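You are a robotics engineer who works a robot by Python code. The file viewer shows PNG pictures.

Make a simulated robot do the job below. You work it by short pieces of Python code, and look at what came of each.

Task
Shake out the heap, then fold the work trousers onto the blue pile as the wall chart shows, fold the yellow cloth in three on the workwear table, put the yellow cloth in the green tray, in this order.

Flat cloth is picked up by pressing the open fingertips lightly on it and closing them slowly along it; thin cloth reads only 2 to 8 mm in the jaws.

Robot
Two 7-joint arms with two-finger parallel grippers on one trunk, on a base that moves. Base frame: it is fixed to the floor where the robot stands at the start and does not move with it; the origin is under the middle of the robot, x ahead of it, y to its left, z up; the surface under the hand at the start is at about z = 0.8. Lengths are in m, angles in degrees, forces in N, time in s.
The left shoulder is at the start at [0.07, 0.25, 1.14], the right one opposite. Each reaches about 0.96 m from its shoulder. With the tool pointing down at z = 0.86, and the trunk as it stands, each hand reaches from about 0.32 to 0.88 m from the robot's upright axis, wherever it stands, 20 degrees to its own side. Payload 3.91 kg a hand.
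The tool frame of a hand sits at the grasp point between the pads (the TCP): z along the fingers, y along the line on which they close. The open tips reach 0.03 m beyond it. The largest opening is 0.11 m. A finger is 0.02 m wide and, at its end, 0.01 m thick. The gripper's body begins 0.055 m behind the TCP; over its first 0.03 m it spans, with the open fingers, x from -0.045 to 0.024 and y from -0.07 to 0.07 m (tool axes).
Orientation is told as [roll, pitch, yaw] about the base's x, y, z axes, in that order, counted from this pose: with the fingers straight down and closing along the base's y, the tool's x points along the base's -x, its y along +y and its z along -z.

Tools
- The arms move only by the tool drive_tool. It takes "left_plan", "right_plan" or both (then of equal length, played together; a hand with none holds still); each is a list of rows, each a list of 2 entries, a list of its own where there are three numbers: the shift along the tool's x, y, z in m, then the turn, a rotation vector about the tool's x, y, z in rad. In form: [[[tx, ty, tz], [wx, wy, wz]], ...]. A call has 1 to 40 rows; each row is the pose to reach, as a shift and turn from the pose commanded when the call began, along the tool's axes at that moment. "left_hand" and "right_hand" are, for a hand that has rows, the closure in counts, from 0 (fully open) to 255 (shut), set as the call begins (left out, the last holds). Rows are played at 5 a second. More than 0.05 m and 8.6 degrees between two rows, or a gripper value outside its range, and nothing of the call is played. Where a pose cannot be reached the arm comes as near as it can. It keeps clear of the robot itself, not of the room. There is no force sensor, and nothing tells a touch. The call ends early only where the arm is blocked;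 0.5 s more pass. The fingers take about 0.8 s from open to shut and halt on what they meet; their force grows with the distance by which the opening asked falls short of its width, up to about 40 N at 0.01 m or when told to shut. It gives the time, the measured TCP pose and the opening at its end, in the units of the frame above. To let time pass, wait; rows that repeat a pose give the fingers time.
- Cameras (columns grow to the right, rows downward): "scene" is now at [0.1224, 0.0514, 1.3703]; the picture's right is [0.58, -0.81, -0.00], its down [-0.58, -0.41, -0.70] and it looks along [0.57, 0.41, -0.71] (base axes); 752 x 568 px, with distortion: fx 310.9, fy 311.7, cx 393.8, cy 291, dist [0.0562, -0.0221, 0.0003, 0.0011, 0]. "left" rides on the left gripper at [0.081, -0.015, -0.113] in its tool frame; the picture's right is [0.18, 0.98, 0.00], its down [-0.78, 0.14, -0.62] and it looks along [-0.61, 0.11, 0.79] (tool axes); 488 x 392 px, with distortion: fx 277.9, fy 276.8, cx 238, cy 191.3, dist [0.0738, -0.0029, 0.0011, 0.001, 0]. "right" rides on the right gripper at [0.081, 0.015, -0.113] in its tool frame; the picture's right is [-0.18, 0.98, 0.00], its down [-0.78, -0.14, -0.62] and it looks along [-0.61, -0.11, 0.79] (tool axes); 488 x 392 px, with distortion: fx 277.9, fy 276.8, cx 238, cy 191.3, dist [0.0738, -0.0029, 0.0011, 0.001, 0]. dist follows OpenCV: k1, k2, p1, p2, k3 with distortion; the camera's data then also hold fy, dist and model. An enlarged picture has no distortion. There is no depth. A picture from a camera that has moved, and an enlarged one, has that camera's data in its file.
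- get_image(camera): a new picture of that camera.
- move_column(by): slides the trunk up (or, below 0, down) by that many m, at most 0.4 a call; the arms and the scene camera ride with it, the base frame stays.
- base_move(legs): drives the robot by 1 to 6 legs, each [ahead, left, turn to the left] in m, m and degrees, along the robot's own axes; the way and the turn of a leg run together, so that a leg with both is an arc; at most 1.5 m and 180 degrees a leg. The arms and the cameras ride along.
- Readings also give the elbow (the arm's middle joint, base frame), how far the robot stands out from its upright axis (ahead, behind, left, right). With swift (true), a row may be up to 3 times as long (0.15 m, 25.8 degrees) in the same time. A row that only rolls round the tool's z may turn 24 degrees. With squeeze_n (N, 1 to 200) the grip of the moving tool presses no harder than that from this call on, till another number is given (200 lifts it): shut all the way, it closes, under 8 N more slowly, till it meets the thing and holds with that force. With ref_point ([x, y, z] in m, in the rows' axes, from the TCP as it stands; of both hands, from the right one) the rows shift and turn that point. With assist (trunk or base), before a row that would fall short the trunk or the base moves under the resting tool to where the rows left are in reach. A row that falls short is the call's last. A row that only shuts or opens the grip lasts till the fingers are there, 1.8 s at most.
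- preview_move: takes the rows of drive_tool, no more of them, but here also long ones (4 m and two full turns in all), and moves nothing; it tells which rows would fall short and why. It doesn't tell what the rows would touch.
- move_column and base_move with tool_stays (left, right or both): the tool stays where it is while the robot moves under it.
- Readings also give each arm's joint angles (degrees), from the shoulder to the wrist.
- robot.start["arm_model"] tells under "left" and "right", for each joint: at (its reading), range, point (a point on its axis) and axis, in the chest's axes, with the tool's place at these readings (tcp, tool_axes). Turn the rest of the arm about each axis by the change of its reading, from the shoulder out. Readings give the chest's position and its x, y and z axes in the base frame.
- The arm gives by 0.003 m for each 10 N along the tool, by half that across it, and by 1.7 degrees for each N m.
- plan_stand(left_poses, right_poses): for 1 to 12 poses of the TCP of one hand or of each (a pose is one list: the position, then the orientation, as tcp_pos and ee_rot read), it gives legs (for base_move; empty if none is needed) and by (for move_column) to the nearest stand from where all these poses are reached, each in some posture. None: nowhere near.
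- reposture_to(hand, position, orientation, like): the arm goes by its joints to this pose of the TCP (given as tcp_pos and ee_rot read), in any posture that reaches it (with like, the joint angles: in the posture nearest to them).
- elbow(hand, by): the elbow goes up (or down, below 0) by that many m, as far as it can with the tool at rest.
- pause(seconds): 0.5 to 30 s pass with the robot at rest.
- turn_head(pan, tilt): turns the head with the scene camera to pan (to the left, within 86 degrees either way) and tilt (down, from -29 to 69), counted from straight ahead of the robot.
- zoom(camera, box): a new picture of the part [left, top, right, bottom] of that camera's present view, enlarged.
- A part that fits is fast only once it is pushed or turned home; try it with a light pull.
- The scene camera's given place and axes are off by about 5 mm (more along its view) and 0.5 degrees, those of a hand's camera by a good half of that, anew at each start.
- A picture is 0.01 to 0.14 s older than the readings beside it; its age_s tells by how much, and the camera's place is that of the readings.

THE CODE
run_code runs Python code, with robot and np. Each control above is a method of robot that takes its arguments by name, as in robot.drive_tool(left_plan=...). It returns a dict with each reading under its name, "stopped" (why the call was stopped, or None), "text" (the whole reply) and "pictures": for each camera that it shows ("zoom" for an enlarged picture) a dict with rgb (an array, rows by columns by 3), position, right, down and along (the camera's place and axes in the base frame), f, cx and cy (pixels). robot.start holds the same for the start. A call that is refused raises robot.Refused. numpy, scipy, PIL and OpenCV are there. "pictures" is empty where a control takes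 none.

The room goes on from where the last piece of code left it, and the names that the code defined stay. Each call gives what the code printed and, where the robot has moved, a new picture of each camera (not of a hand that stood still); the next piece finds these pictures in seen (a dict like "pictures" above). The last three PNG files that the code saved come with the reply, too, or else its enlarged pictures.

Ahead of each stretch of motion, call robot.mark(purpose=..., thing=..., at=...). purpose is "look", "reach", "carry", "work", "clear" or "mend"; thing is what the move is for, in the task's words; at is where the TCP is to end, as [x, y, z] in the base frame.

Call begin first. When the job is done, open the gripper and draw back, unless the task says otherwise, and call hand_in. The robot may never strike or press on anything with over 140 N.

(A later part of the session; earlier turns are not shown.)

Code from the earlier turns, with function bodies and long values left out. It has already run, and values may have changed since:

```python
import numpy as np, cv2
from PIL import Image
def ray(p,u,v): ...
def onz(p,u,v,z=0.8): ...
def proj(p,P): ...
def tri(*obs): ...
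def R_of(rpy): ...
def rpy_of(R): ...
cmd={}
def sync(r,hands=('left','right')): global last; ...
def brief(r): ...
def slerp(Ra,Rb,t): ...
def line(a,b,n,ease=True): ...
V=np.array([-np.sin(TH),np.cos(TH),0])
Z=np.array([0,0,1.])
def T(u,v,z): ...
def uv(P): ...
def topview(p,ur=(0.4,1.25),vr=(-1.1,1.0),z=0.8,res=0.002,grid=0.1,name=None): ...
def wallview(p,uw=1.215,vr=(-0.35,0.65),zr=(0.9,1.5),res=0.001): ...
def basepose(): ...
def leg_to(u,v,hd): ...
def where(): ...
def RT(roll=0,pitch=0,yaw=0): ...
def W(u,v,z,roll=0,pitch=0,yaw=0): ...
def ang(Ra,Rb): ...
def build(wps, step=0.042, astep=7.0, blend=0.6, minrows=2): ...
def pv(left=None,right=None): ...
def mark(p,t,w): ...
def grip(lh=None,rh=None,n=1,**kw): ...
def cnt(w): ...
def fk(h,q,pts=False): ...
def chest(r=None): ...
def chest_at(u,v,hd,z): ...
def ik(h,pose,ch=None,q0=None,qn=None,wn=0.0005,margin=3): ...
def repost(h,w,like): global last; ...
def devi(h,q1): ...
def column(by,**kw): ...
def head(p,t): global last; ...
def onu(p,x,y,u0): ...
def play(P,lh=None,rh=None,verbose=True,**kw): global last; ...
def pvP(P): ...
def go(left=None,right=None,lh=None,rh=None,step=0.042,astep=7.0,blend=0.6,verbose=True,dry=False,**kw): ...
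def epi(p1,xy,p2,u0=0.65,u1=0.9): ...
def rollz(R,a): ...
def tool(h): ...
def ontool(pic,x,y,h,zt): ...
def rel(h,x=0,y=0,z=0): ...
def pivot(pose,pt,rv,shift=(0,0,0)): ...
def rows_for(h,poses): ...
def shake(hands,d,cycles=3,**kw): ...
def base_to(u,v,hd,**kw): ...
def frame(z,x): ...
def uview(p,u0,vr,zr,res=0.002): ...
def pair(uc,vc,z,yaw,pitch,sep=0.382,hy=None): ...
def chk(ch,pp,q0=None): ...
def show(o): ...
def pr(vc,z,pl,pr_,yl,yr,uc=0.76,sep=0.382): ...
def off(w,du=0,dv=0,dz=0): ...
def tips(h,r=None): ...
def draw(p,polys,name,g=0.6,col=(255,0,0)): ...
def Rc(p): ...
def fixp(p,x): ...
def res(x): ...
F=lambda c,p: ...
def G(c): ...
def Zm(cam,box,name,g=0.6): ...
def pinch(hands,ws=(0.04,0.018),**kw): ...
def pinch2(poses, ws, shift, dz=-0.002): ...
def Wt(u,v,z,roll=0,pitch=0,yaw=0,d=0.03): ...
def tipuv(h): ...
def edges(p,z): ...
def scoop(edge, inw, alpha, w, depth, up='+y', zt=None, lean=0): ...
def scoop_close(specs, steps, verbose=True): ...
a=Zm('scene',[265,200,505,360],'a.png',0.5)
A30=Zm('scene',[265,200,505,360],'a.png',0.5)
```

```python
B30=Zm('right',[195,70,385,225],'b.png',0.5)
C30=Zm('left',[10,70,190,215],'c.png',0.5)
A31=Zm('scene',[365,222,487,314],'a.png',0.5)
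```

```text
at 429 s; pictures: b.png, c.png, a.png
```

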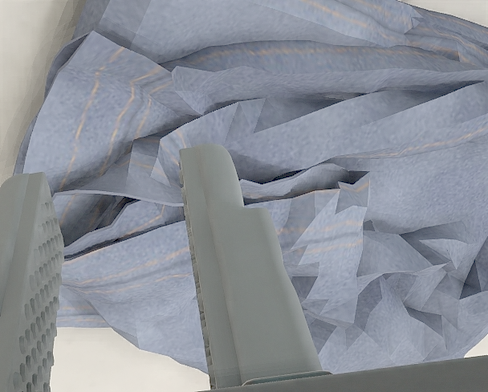

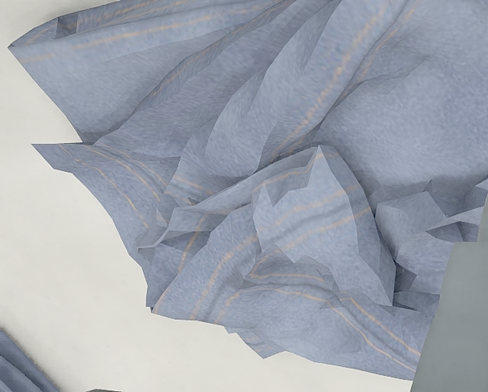

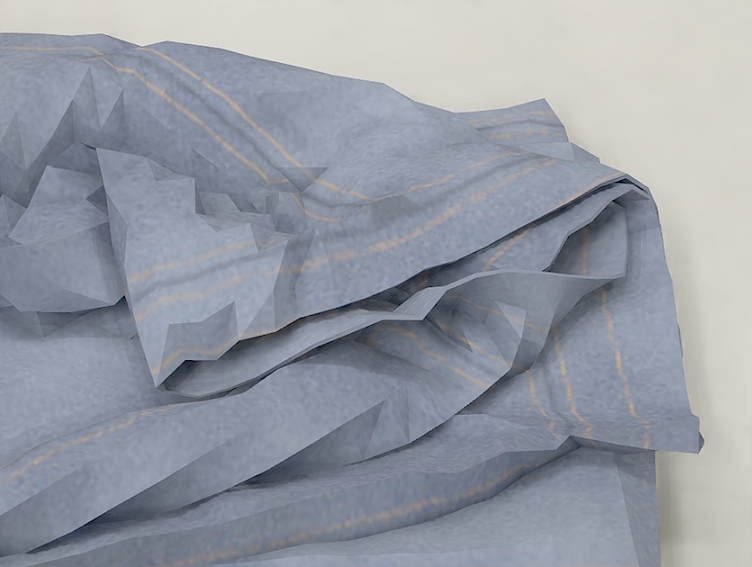

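```python
for n,obs in dict(tip=[(A31,157,385),(B30,370,172),(C30,320,145)],ridge=[(A31,97,147),(C30,391,303)],corner12=[(A31,700,452),(B30,93,32),(C30,32,144)],grip=[(A31,628,173),(C30,150,308)],l3=[(A31,625,276),(C30,138,249)],Bc=[(A31,345,215),(C30,250,270)],nearfold=[(A30,655,428),(C30,8,47)]).items():
    X,e=tri(*obs); print(n,uv(X),np.round(e,4))
```

```text
tip [ 0.602  -0.0904  0.8475] [0.0013 0.0015 0.0019]
ridge [ 0.6774 -0.0727  0.8761] [0.0004 0.0004]
corner12 [ 0.5734 -0.2576  0.8492] [0.0015 0.0018 0.0025]
grip [ 0.6782 -0.2498  0.8595] [0.0001 0.0001]
l3 [ 0.647  -0.2474  0.8438] [0.0003 0.0003]
Bc [ 0.6552 -0.1532  0.8669] [0.0005 0.0005]
nearfold [ 0.5267 -0.2495  0.8269] [0.0072 0.0072]
at 429 s; pictures: none, as the robot has not moved
```

```python
e5=(0.625,-0.087)
g=scoop(e5,-100,10,0.05,0.03,'-y',0.838)
mark('mend','waistband of the work trousers',g)
r=go(right=[off(g,0,0.0,0.08),g],left=[W(0.57,0.17,1.03,-12,-5,-25),W(0.57,0.22,1.03,-12,-5,-25)],rh=cnt(0.05),step=0.035,blend=1.0)
b=Zm('right',[100,0,400,240],'b.png',0.5)
```

```text
base uv [ 0.1168 -0.0948] hd -0.5 chest z 1.1298
  left uvz [0.5707 0.2246 1.0289] rpy(table) [-12.3  -5.1 -25. ] w 0.0249 q [82.6, 73.2, -67.0, 122.9, 105.7, -94.5, 26.4]
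  right uvz [ 0.6249 -0.086   0.8727] rpy(table) [-10.1   0.1 -10.1] w 0.0501 q [91.2, 12.3, -101.3, 98.7, 90.4, -88.9, 96.0]
  err {'left': [0.0007, 0.0046, -0.0011], 'right': [-0.0001, 0.0012, -0.0006]} t 432.3
at 432 s; pictures: scene, right, left, b.png
```

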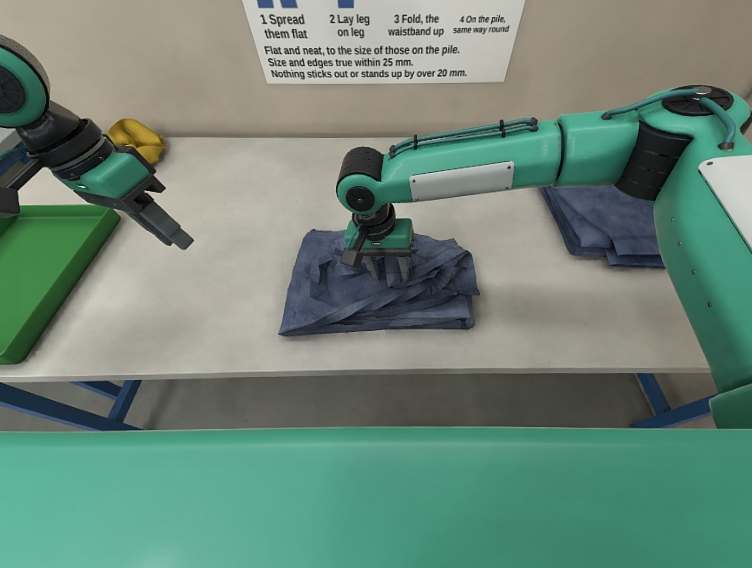

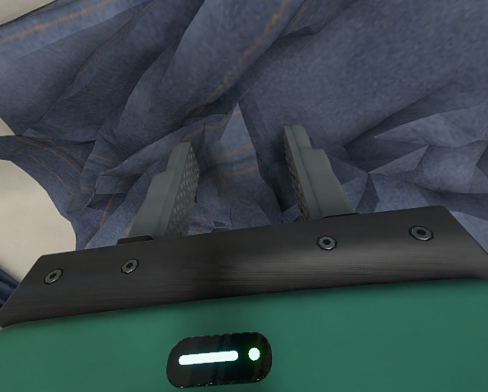

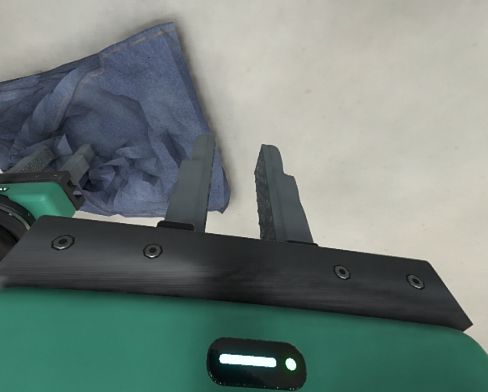

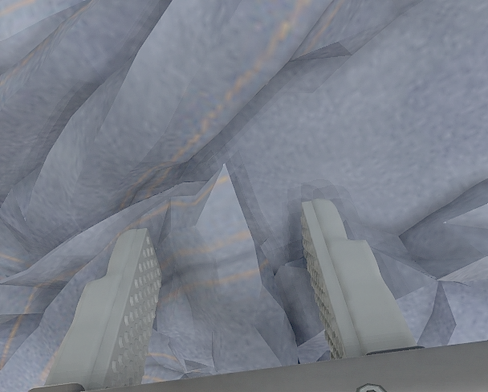

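```python
r=scoop_close({'right':(e5,-100,0.026,'-y',0.836)},[(10,0.028),(10,0.008)])
Rw=[Wt(0.635,-0.13,0.885,-5,0,15),Wt(0.655,-0.20,0.905,0,-5,50),Wt(0.665,-0.25,0.895,0,-15,80)]
mark('mend','waistband of the work trousers',Rw[-1])
r=go(right=Rw,step=0.02,astep=6)
a=Zm('scene',[265,190,515,360],'a.png',0.5)
```

```text
base uv [ 0.1168 -0.0949] hd -0.5 chest z 1.1298
  left uvz [0.5706 0.2248 1.0289] rpy(table) [-12.3  -5.1 -25. ] w 0.0249 q [82.6, 73.3, -67.0, 122.9, 105.7, -94.5, 26.4]
  right uvz [ 0.6222 -0.1034  0.8673] rpy(table) [-10.4  -0.2 -10.1] w 0.0044 q [91.0, 14.6, -101.9, 100.8, 89.4, -88.6, 96.0]
  err {'right': [0.0001, 0.0002, -0.0003]} t 434.2
base uv [ 0.1168 -0.0948] hd -0.5 chest z 1.1297
  left uvz [0.5707 0.2244 1.029 ] rpy(table) [-12.3  -5.1 -25. ] w 0.0249 q [82.6, 73.3, -67.0, 122.8, 105.8, -94.5, 26.3]
  right uvz [ 0.6643 -0.2564  0.9234] rpy(table) [  0.1 -14.8  79.9] w 0.0043 q [89.6, 47.1, -92.3, 111.3, 92.9, -73.3, -16.8]
  err {'right': [0.0006, 0.0012, -0.0006]} t 438.0
at 438 s; pictures: scene, right, a.png
```

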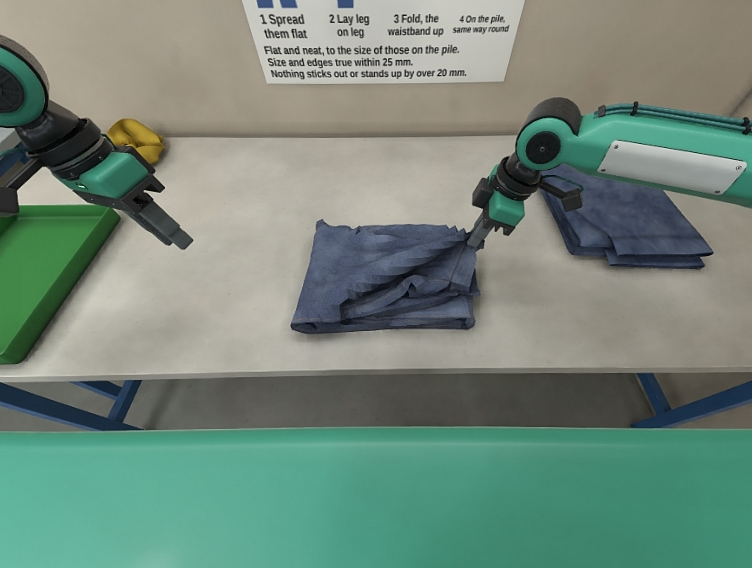

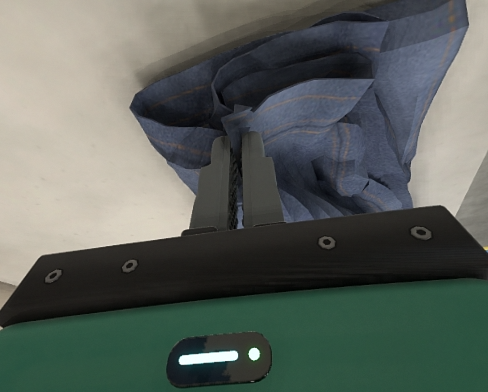

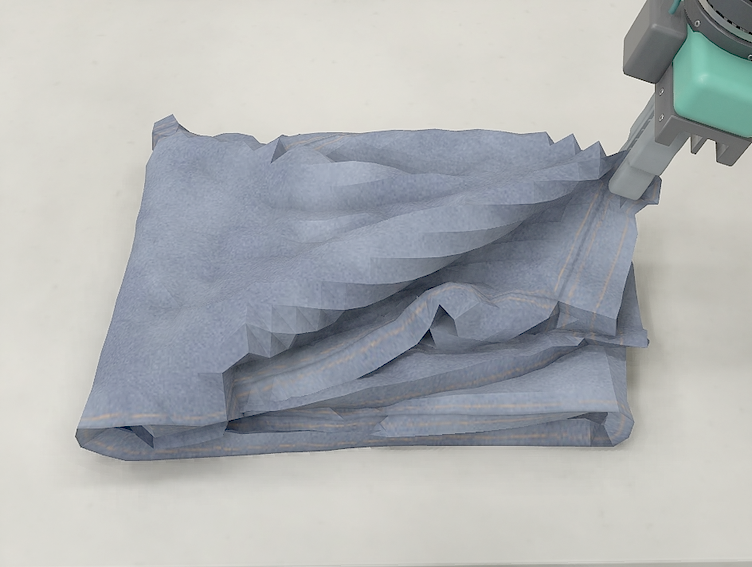

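```python
r=go(right=[Wt(0.668,-0.252,0.858,0,-30,82)],step=0.015,verbose=False)
mark('clear','waistband of the work trousers',T(0.66,-0.42,0.98))
r=grip(rh=cnt(0.03),verbose=False)
r=go(right=[rel('right',0,0,-0.045),W(0.645,-0.36,0.96,0,-35,85)],step=0.035,blend=0.8)
A32=Zm('scene',[265,190,515,360],'a.png',0.5)
B32=Zm('right',[60,0,440,240],'b.png',0.5)
Image.fromarray(topview(A32,(0.45,0.85),(-0.35,0.2),z=0.845,res=0.0007,grid=0.05)).save('c.png')
```

```text
base uv [ 0.1168 -0.0948] hd -0.5 chest z 1.1282
  left uvz [0.5712 0.2236 1.0279] rpy(table) [-12.3  -5.1 -25. ] w 0.0249 q [83.8, 73.4, -68.4, 122.7, 105.9, -94.1, 26.2]
  right uvz [ 0.6457 -0.3596  0.9598] rpy(table) [ -0.2 -34.7  84.8] w 0.0302 q [83.2, 67.7, -83.5, 112.6, 111.6, -65.3, -45.6]
  err {'right': [0.0007, 0.0004, -0.0002]} t 442.4
at 442 s; pictures: scene, right, a.png, b.png, c.png
```

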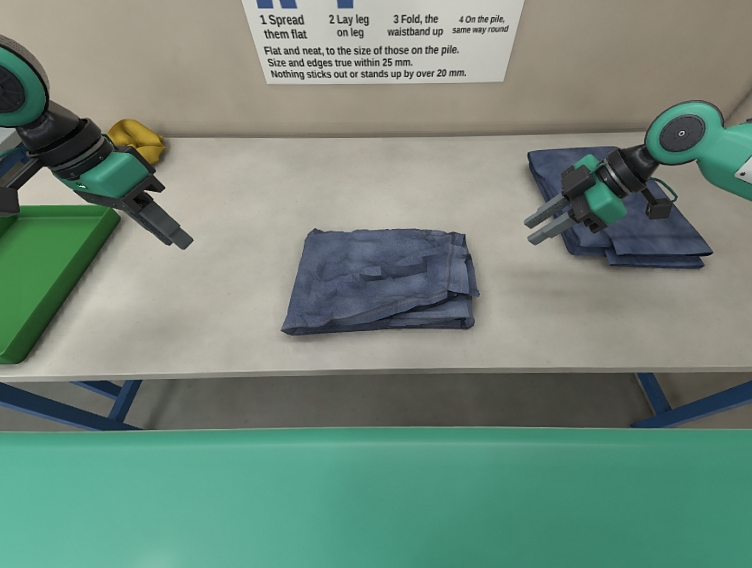

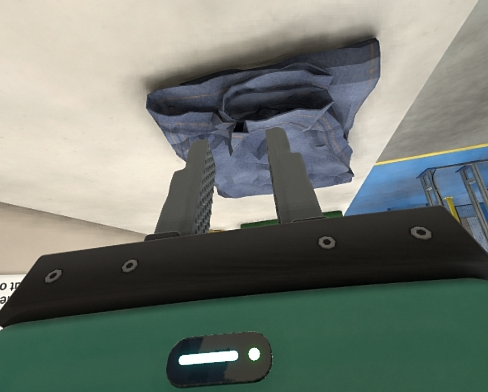

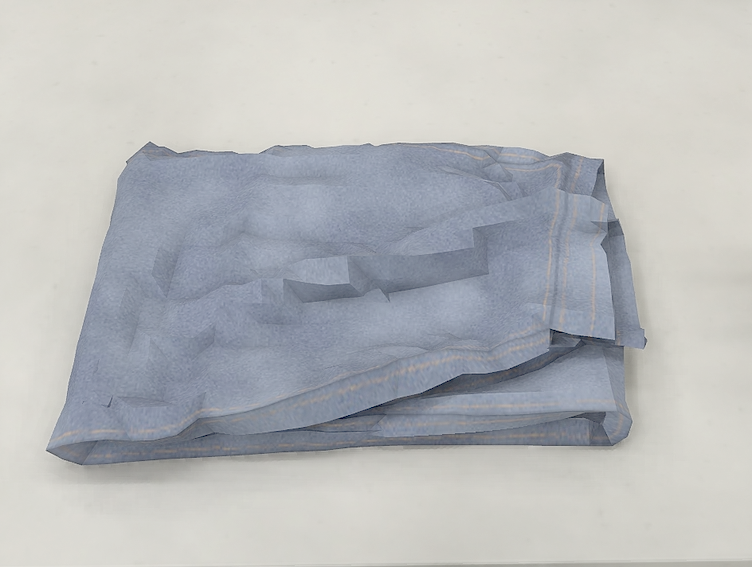

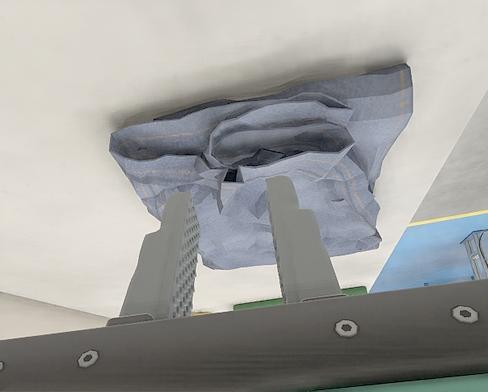

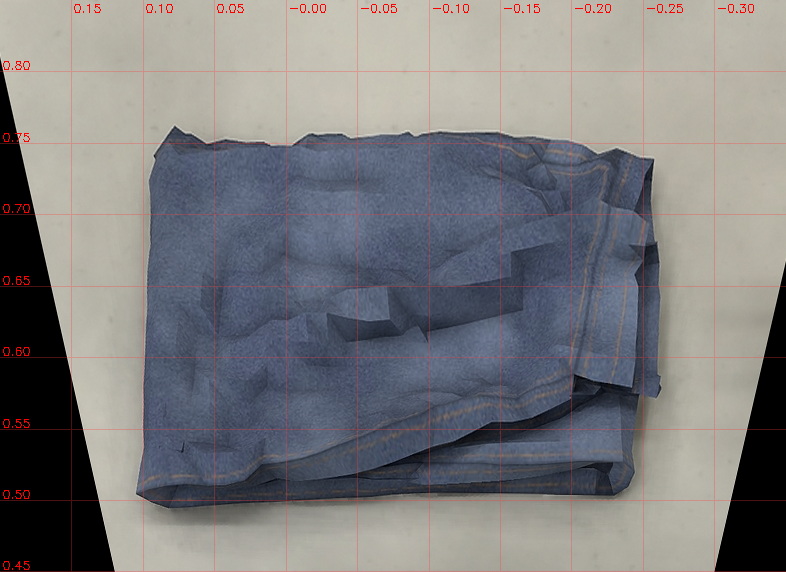

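```python
B33=Zm('right',[135,50,255,160],'a.png',0.45)
B34=Zm('right',[215,45,345,155],'b.png',0.45)
A33=Zm('scene',[410,222,490,310],'c.png',0.45)
```

```text
at 442 s; pictures: a.png, b.png, c.png
```

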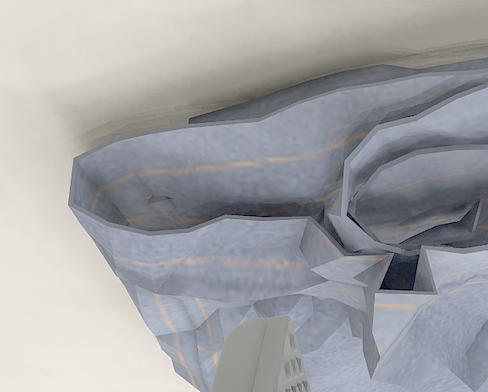

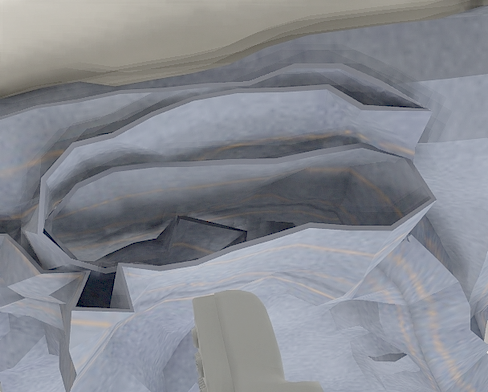

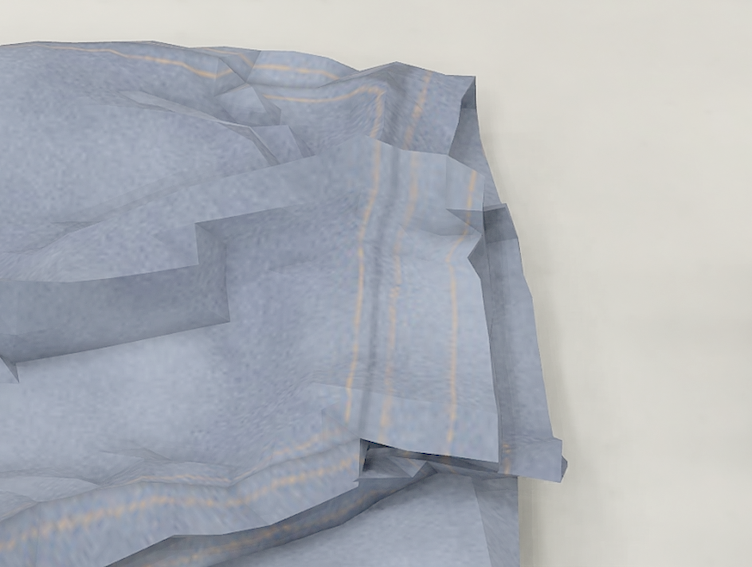

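```python
for n,obs in dict(c34=[(A33,498,462),(B34,437,200)],c12=[(A33,566,466),(B34,431,109)],cB=[(A33,475,77),(B33,70,203)],pleat=[(A33,470,258),(B34,118,265)],l2=[(A33,507,204),(B34,45,180)]).items():
    X,e=tri(*obs); print(n,uv(X),np.round(e,4))
def onv(p,x,y,v0):
    o,w=ray(p,x,y); return uv(o+w*(v0-o@V)/(w@V))
for n,xy in dict(l4=(300,228),l4b=(200,262),l3=(250,158),l3b=(140,165),l3c=(360,145),curl=(50,225),l2=(250,90)).items(): print(n,onv(B34,*xy,-0.243))
```

```text
c34 [ 0.5709 -0.2392  0.8554] [0.0009 0.0009]
c12 [ 0.5737 -0.2626  0.8458] [0.0027 0.0027]
cB [ 0.7528 -0.2626  0.8295] [0.0006 0.0006]
pleat [ 0.6544 -0.242   0.8532] [0.0027 0.0027]
l2 [ 0.6749 -0.2614  0.8419] [0.0065 0.0065]
l4 [ 0.6062 -0.243   0.8566]
l4b [ 0.6338 -0.243   0.8603]
l3 [ 0.616  -0.243   0.8316]
l3b [ 0.6465 -0.243   0.8255]
l3c [ 0.5867 -0.243   0.8355]
curl [ 0.6743 -0.243   0.8382]
l2 [ 0.6127 -0.243   0.8096]
at 442 s; pictures: none, as the robot has not moved
```

```python
def blade(u,v,z,w=0.07,al=78,inw=90,up='+y'):
    a=np.radians(al); d=T(np.cos(np.radians(inw)),np.sin(np.radians(inw)),0)
    zt=d*np.sin(a)-Z*np.cos(a); c=d*np.cos(a)+Z*np.sin(a); y=c if up=='+y' else -c
    R=np.stack([np.cross(y,zt),y,zt],1)
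    return (T(u,v,z)-zt*0.03+c*(w/2+0.005),R)
w=blade(0.613,-0.275,0.847); print(uv(w[0]),ik('right',w))
mark('mend','waistband of the work trousers',blade(0.76,-0.18,0.843))
r=go(right=[w],rh=cnt(0.07),step=0.03)
b=Zm('right',[60,0,400,240],'b.png',0.45)
```

```text
[ 0.613  -0.296   0.8924] (array([ 60.9,  66.2, -84.4, 107.6, 161. , -45.7, -11.1]), 0.0, np.float64(0.0), array([ 0.34, -0.71,  1.04]))
base uv [ 0.1168 -0.0949] hd -0.5 chest z 1.1263
  left uvz [0.5714 0.2235 1.0279] rpy(table) [-12.3  -5.1 -25. ] w 0.0249 q [84.0, 73.3, -68.2, 122.6, 106.1, -94.4, 26.3]
  right uvz [ 0.6132 -0.2947  0.8939] rpy(table) [77.9  0.1 -0.2] w 0.0699 q [54.4, 66.4, -76.0, 108.3, 156.6, -46.7, -7.1]
  err {'right': [0.0002, 0.0013, 0.0015]} t 445.8
at 446 s; pictures: scene, right, b.png
```

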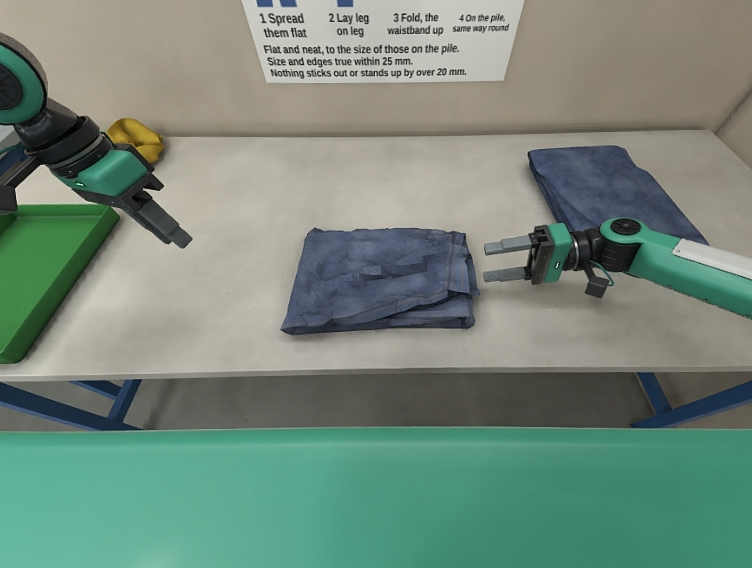

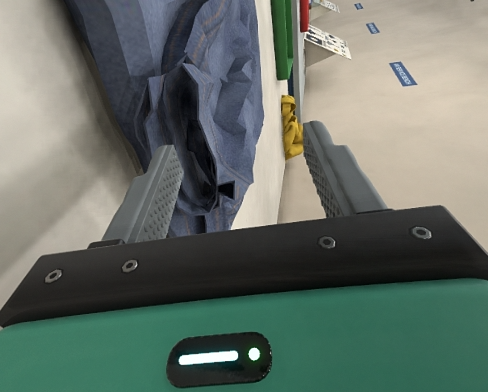

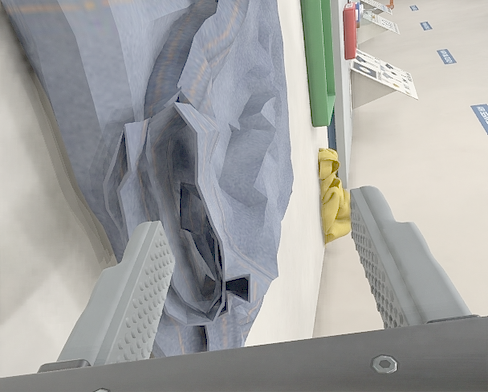

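```python
for v0 in(-0.235,-0.245,-0.255):
    print(v0,'l3',onv(b,148,160,v0),onv(b,160,210,v0),'|',onv(B34,300,152,v0),onv(B34,200,160,v0),' l4',onv(b,197,175,v0),'|',onv(B34,300,228,v0))
print(uv(tri((b,178,103),(B34,437,200))[0]),onv(b,140,222,-0.275))
```

```text
-0.235 l3 [ 0.5917 -0.235   0.836 ] [ 0.6169 -0.235   0.833 ] | [ 0.6019 -0.235   0.8277] [ 0.6299 -0.235   0.8226]  l4 [ 0.6008 -0.235   0.8573] | [ 0.6058 -0.235   0.8517]
-0.245 l3 [ 0.5882 -0.245   0.8418] [ 0.6118 -0.245   0.839 ] | [ 0.6026 -0.245   0.8348] [ 0.6295 -0.245   0.83  ]  l4 [ 0.5967 -0.245   0.8618] | [ 0.6063 -0.245   0.8578]
-0.255 l3 [ 0.5846 -0.255   0.8476] [ 0.6067 -0.255   0.8451] | [ 0.6034 -0.255   0.8419] [ 0.6291 -0.255   0.8373]  l4 [ 0.5926 -0.255   0.8664] | [ 0.6069 -0.255   0.864 ]
[ 0.5697 -0.24    0.8578] [ 0.601  -0.275   0.8469]
at 446 s; pictures: none, as the robot has not moved
```

```python
r=go(right=[blade(0.612,-0.235,0.848),blade(0.615,-0.185,0.846)],step=0.015)
b=Zm('right',[60,0,400,240],'b.png',0.45); a=Zm('scene',[330,200,530,340],'a.png',0.5)
```

```text
base uv [ 0.1168 -0.0949] hd -0.5 chest z 1.1264
  left uvz [0.5714 0.2239 1.0277] rpy(table) [-12.3  -5.1 -25. ] w 0.0249 q [83.9, 73.3, -68.2, 122.7, 106.1, -94.3, 26.3]
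  right uvz [ 0.617  -0.205   0.8935] rpy(table) [77.9  0.1 -0.1] w 0.0699 q [48.7, 55.7, -68.5, 111.0, 140.9, -38.6, 7.5]
  err {'right': [0.002, 0.001, 0.0021]} t 447.6
at 448 s; pictures: scene, right, b.png, a.png
```

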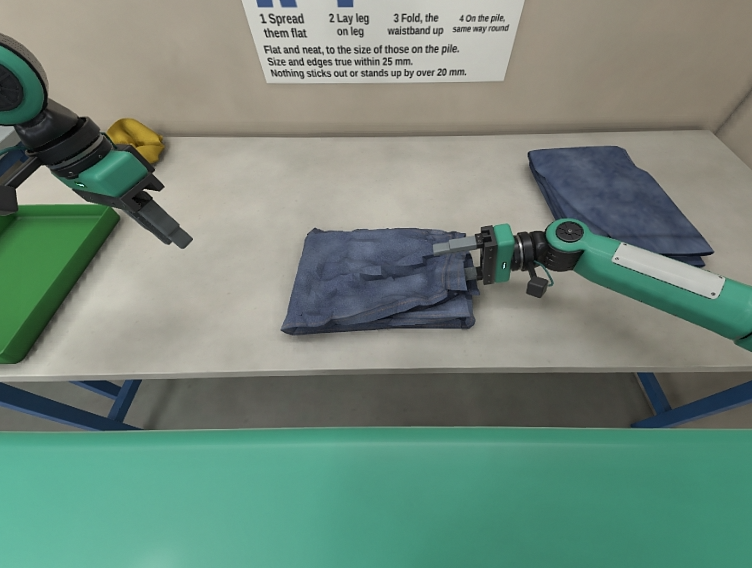

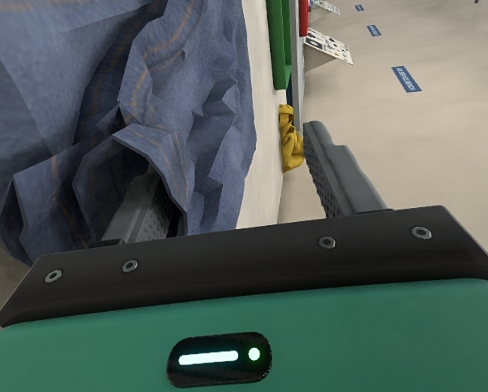

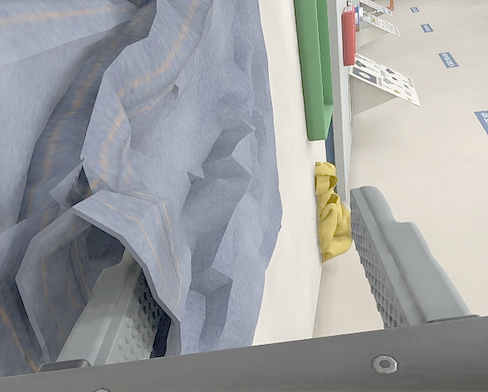

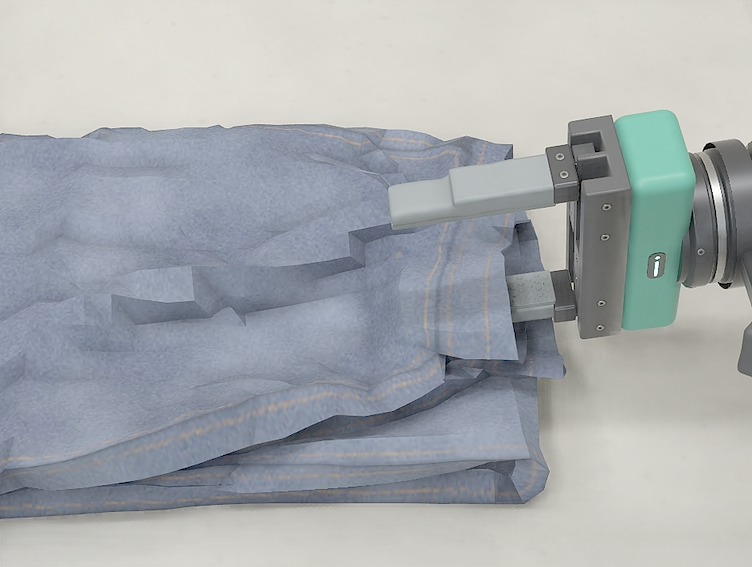

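```python
r=go(right=[blade(0.64,-0.193,0.846),blade(0.715,-0.195,0.846)],step=0.016)
b=Zm('right',[60,0,400,240],'b.png',0.45); a=Zm('scene',[330,200,530,340],'a.png',0.5)
```

```text
base uv [ 0.1168 -0.0949] hd -0.5 chest z 1.1259
  left uvz [0.5712 0.2239 1.0278] rpy(table) [-12.3  -5.1 -25. ] w 0.0249 q [84.0, 73.4, -68.2, 122.7, 106.1, -94.4, 26.3]
  right uvz [ 0.7146 -0.2143  0.8924] rpy(table) [77.9  0.1 -0.1] w 0.0699 q [53.6, 46.7, -66.3, 92.3, 142.5, -49.6, 6.1]
  err {'right': [-0.0004, 0.0017, 0.001]} t 449.8
at 450 s; pictures: scene, right, b.png, a.png
```

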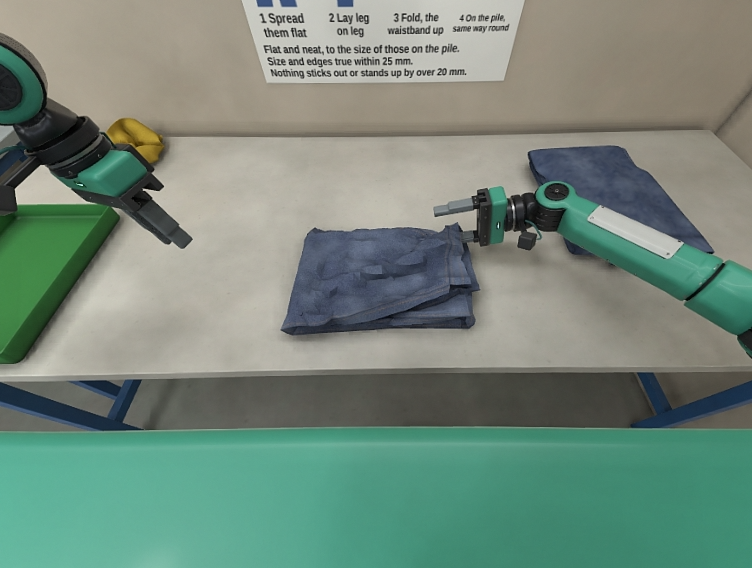

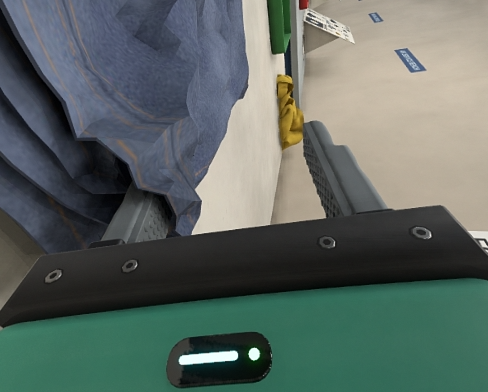

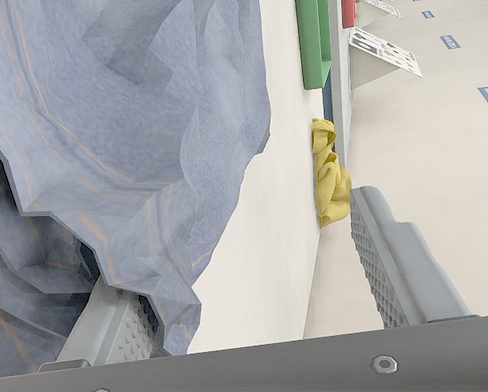

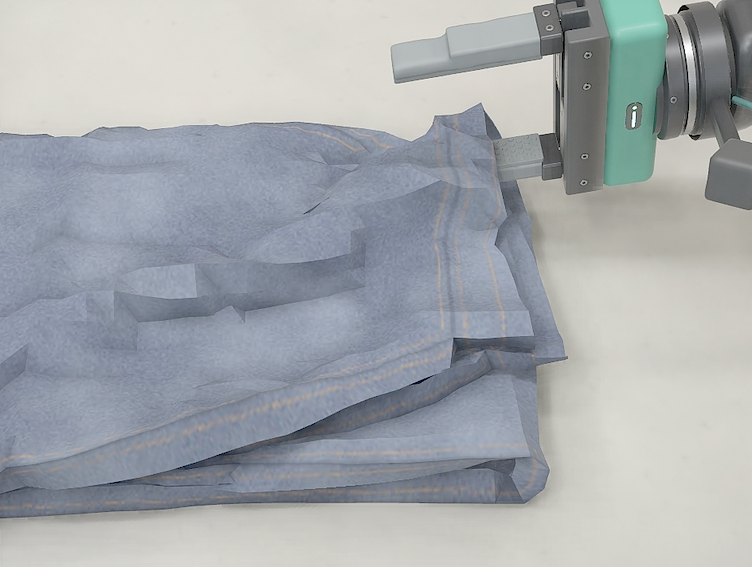

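```python
wl=Wt(0.612,-0.225,0.824,-25,-10,0)
mark('mend','waistband of the work trousers',wl)
r=go(left=[off(wl,0,0.04,0.10),off(wl,0,0,0.03),wl],lh=255,step=0.035,blend=0.8)
r=go(right=[blade(0.74,-0.195,0.846),blade(0.772,-0.197,0.842)],step=0.014)
b=Zm('right',[60,0,400,240],'b.png',0.45); a=Zm('scene',[330,180,530,330],'a.png',0.5)
```

```text
base uv [ 0.1168 -0.0949] hd -0.5 chest z 1.1288
  left uvz [ 0.608  -0.2092  0.8541] rpy(table) [-25.4 -10.   -0.1] w 0.0 q [72.3, 16.3, -87.1, 107.8, 62.7, -67.8, 90.5]
  right uvz [ 0.7154 -0.2148  0.8928] rpy(table) [78.   0.1 -0.1] w 0.0699 q [54.2, 46.9, -67.3, 92.4, 143.4, -49.2, 5.4]
  err {'left': [0.0008, 0.0031, 0.0033]} t 454.3
base uv [ 0.1168 -0.0949] hd -0.5 chest z 1.1276
  left uvz [ 0.6086 -0.2092  0.8544] rpy(table) [-25.3 -10.1   0. ] w 0.0 q [72.4, 16.3, -87.0, 107.9, 62.6, -67.9, 90.6]
  right uvz [ 0.77   -0.2174  0.8854] rpy(table) [78.1  0.4  0.1] w 0.0699 q [55.6, 40.2, -64.3, 79.8, 141.9, -56.5, 4.8]
  err {'right': [-0.002, 0.0006, -0.002]} t 456.3
at 456 s; pictures: scene, right, left, b.png, a.png
```

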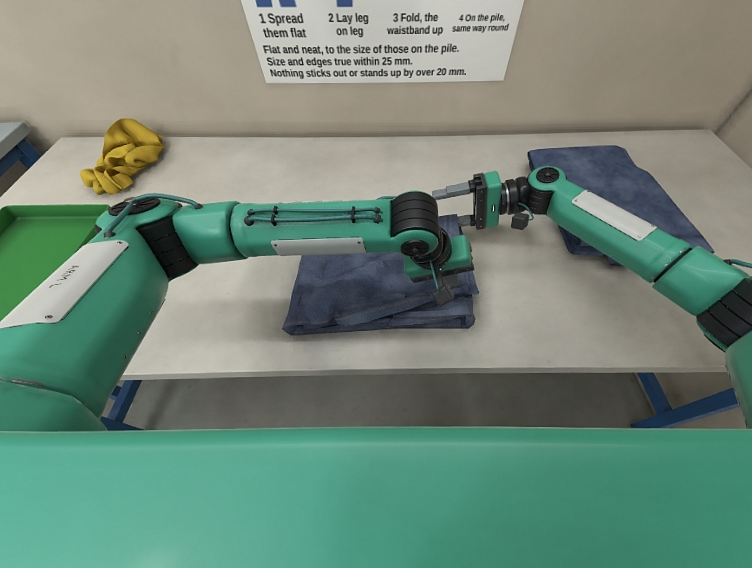

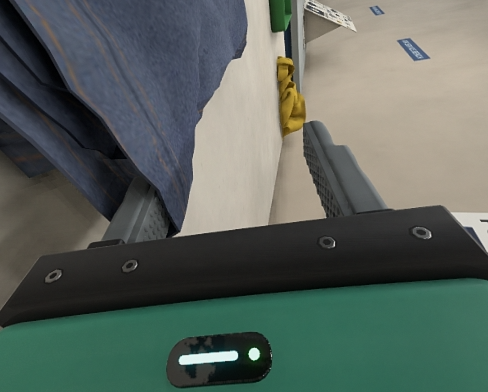

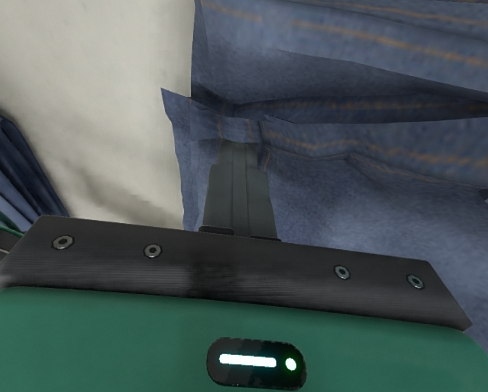

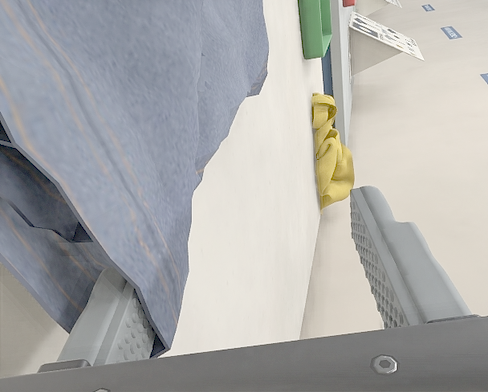

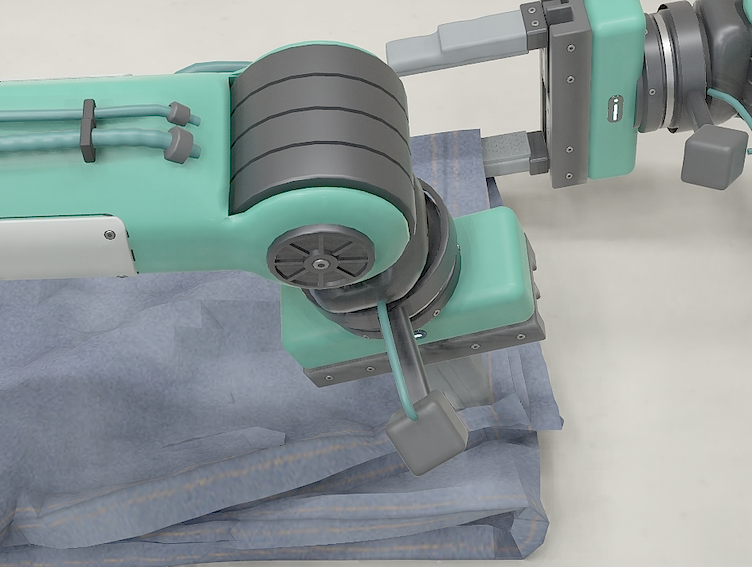

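```python
mark('clear','waistband of the work trousers',blade(0.70,-0.31,0.86))
r=go(right=[blade(0.768,-0.215,0.842),blade(0.765,-0.285,0.843)],step=0.025,verbose=False)
r=go(left=[off(cmd['left'],0,0.01,0.05),W(0.57,0.17,1.02,-15,-10,-20)],right=[blade(0.74,-0.30,0.85),blade(0.68,-0.31,0.855)],step=0.04,blend=1.0)
A35=Zm('scene',[265,190,515,360],'a.png',0.5)
B35=Zm('right',[60,0,400,240],'b.png',0.45)
Image.fromarray(topview(A35,(0.45,0.85),(-0.35,0.2),z=0.84,res=0.0007,grid=0.05)).save('c.png')
```

```text
base uv [ 0.1168 -0.0949] hd -0.5 chest z 1.13
  left uvz [0.5702 0.1749 1.0194] rpy(table) [-15.2 -10.2 -19.9] w 0.0 q [82.4, 71.0, -68.9, 127.3, 102.5, -85.2, 36.1]
  right uvz [ 0.6805 -0.3296  0.9019] rpy(table) [77.8  0.1  0. ] w 0.0699 q [45.6, 59.1, -57.4, 94.6, 147.3, -59.8, 0.9]
  err {'left': [0.0002, 0.0049, -0.0006], 'right': [0.0005, 0.0015, 0.0015]} t 462.0
at 462 s; pictures: scene, right, left, a.png, b.png, c.png
```

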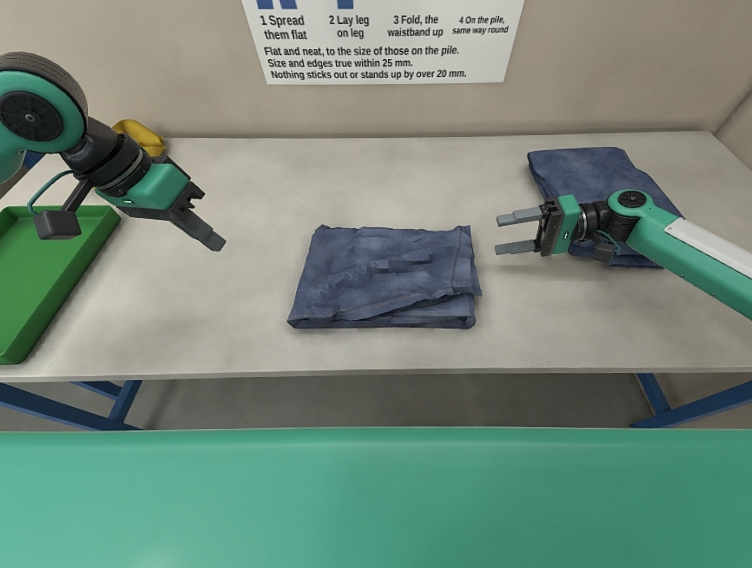

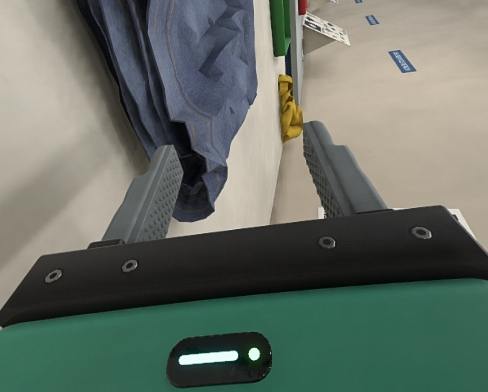

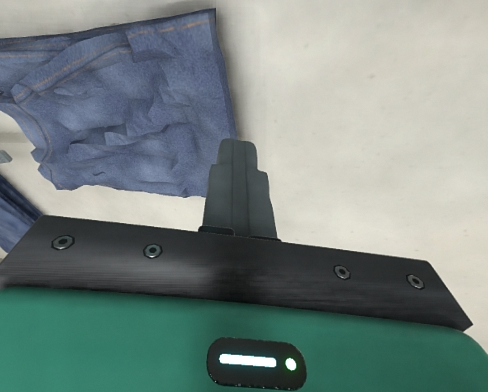

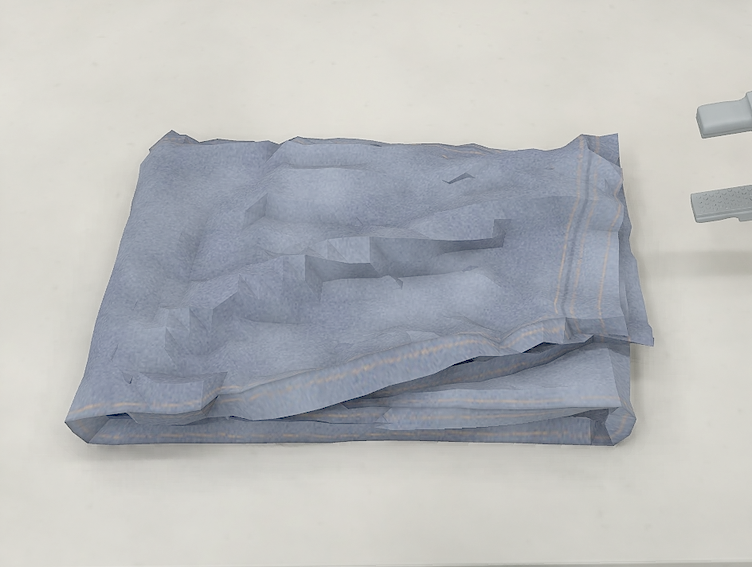

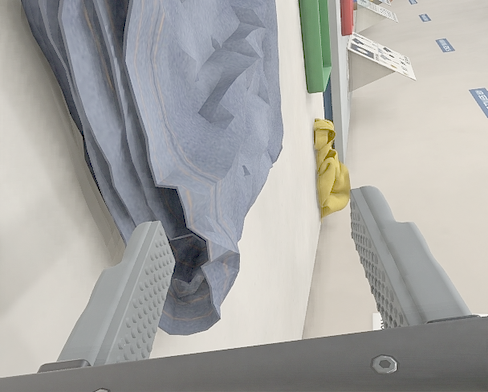

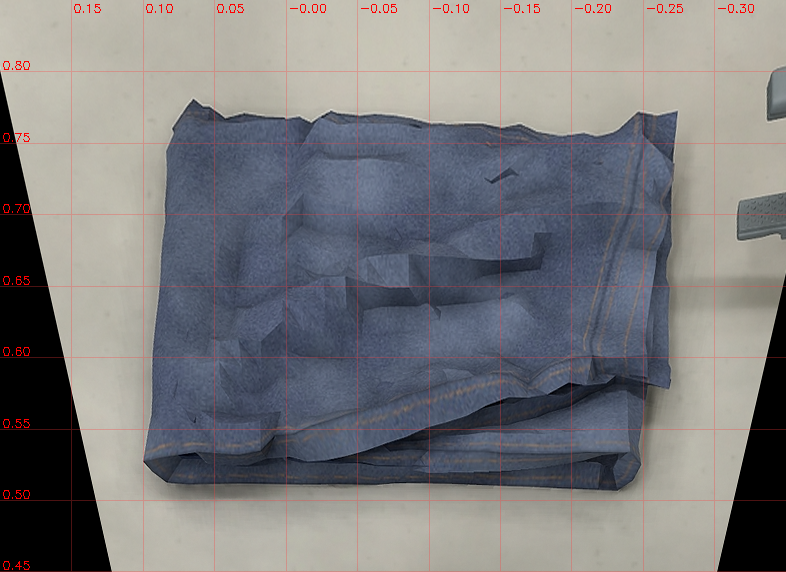

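```python
def sweep(ref,others,ur,vr,zr=(0.795,0.90),res=0.001,dz=0.002,win=6,masks=None):
    zs=np.arange(zr[0],zr[1],dz); sc=[]
    def prep(p,z):
        g=cv2.cvtColor(topview(p,ur,vr,z,res,0),cv2.COLOR_RGB2GRAY).astype(np.float32); ok=g>0
        g=np.log(g+10); return cv2.GaussianBlur(g,(0,0),0.9)-cv2.GaussianBlur(g,(0,0),5),ok
    B=lambda x:cv2.GaussianBlur(x,(0,0),win)
    for z in zs:
        a,oa=prep(ref,z); t=0
        for o in others:
            b,ob=prep(o,z); t=t+B(a*b)/np.sqrt(B(a*a)*B(b*b)+1e-9)*(oa&ob)
        sc.append(t/len(others))
    sc=np.array(sc); k=sc.argmax(0); return zs[k],sc.max(0)
def showH(H,S,ref,ur,vr,name,z0=0.80,z1=0.89,thr=0.45,res=0.001,stepn=30,zimg=0.84):
    col=cv2.applyColorMap(np.clip((H-z0)/(z1-z0)*255,0,255).astype(np.uint8),cv2.COLORMAP_TURBO)[...,::-1].copy(); col[S<thr]=60
    col=cv2.resize(col,None,fx=2,fy=2,interpolation=cv2.INTER_NEAREST)
    for y in range(stepn//2,H.shape[0],stepn):
        for x in range(stepn//2,H.shape[1],stepn):
            h=H[y-6:y+7,x-6:x+7][S[y-6:y+7,x-6:x+7]>thr]
            if h.size>40: cv2.putText(col,'%d'%round((np.median(h)-0.8)*1000),(2*x-10,2*y+4),0,0.45,(0,0,0),1)
    for u in np.arange(np.ceil(ur[0]*20)/20,ur[1],0.05): cv2.putText(col,'%.2f'%u,(0,int((ur[1]-u)/res*2)+4),0,0.4,(255,255,255),1)
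    for v in np.arange(np.ceil(vr[0]*20)/20,vr[1],0.05): cv2.putText(col,'%.2f'%v,(int((vr[1]-v)/res*2)-14,10),0,0.4,(255,255,255),1)
    Image.fromarray(col).save(name)
C35=Zm('left',[0,0,260,210],'b.png')
ur,vr=(0.48,0.81),(-0.31,0.14)
H,S=sweep(A35,[C35],ur,vr); showH(H,S,A35,ur,vr,'a.png')
```

```text
at 462 s; pictures: b.png, a.png
```

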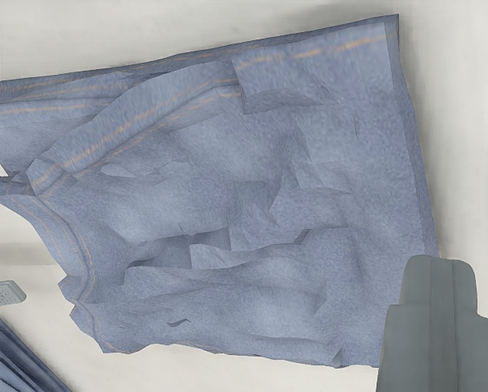

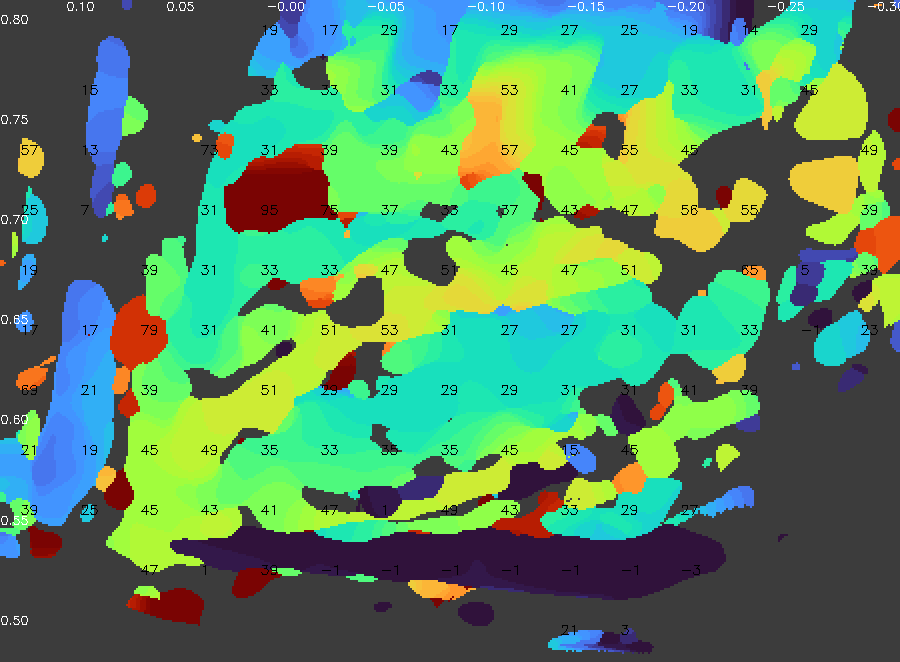

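```python
B36=Zm('right',[85,0,265,190],'b.png',0.45)
A36=Zm('scene',[425,218,495,305],'a.png',0.45)
for v0 in (-0.26,-0.27):
    print(v0,[onv(B35,*xy,v0) for xy in[(62,45),(82,130),(105,200)]])
```

```text
-0.26 [array([ 0.6106, -0.26  ,  0.8173]), array([ 0.6448, -0.26  ,  0.8096]), array([ 0.6809, -0.26  ,  0.8055])]
-0.27 [array([ 0.6099, -0.27  ,  0.8243]), array([ 0.6422, -0.27  ,  0.8171]), array([ 0.6763, -0.27  ,  0.8132])]
at 462 s; pictures: b.png, a.png
```

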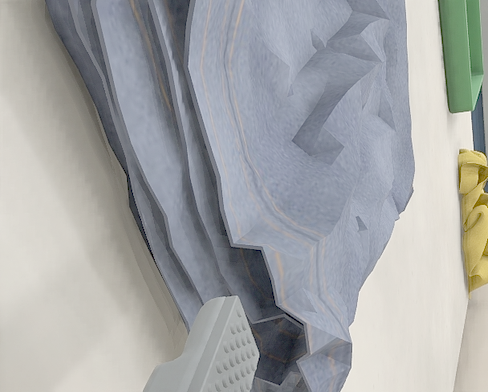

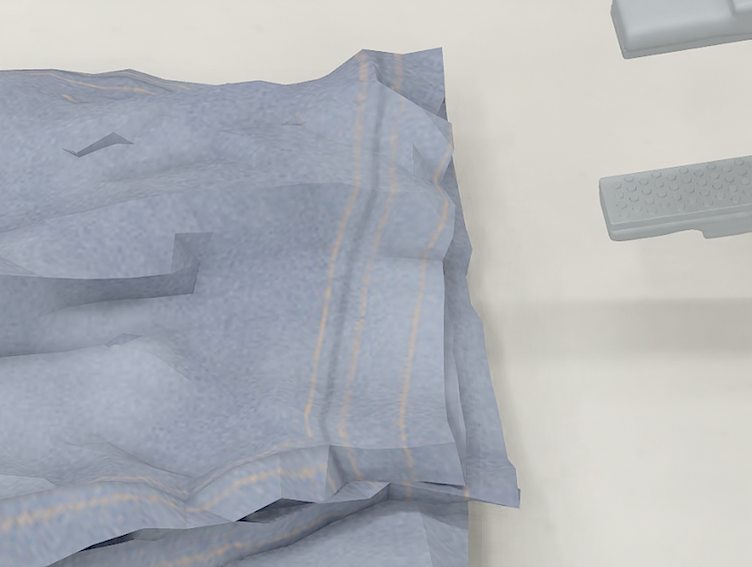

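```python
kw=dict(w=0.055,al=66)
wl=[blade(0.62,-0.30,0.822,**kw),blade(0.603,-0.282,0.812,**kw),blade(0.603,-0.262,0.814,**kw),blade(0.603,-0.256,0.829,**kw),blade(0.603,-0.222,0.829,**kw)]
print([ (w[0][2]+0.055*np.cos(np.radians(66))-0.07*np.sin(np.radians(66))).round(3) for w in wl])
mark('reach','waistband of the work trousers',wl[-1])
r=go(right=wl,rh=cnt(0.055),step=0.013,blend=0.4)
b=Zm('right',[60,0,400,240],'b.png',0.45); a=Zm('scene',[380,200,560,340],'a.png',0.5)
```

```text
[np.float64(0.822), np.float64(0.812), np.float64(0.814), np.float64(0.829), np.float64(0.829)]
base uv [ 0.1168 -0.0949] hd -0.5 chest z 1.1279
  left uvz [0.5702 0.1749 1.0198] rpy(table) [-15.2 -10.3 -19.9] w 0.0 q [85.7, 71.2, -72.1, 127.2, 103.4, -84.6, 36.0]
  right uvz [ 0.6029 -0.2351  0.8721] rpy(table) [65.7  0.3  0. ] w 0.0552 q [49.7, 59.7, -68.6, 114.0, 125.3, -42.0, 20.9]
  err {'right': [-0.0001, 0.0011, 0.0012]} t 465.4
at 466 s; pictures: scene, right, b.png, a.png
```

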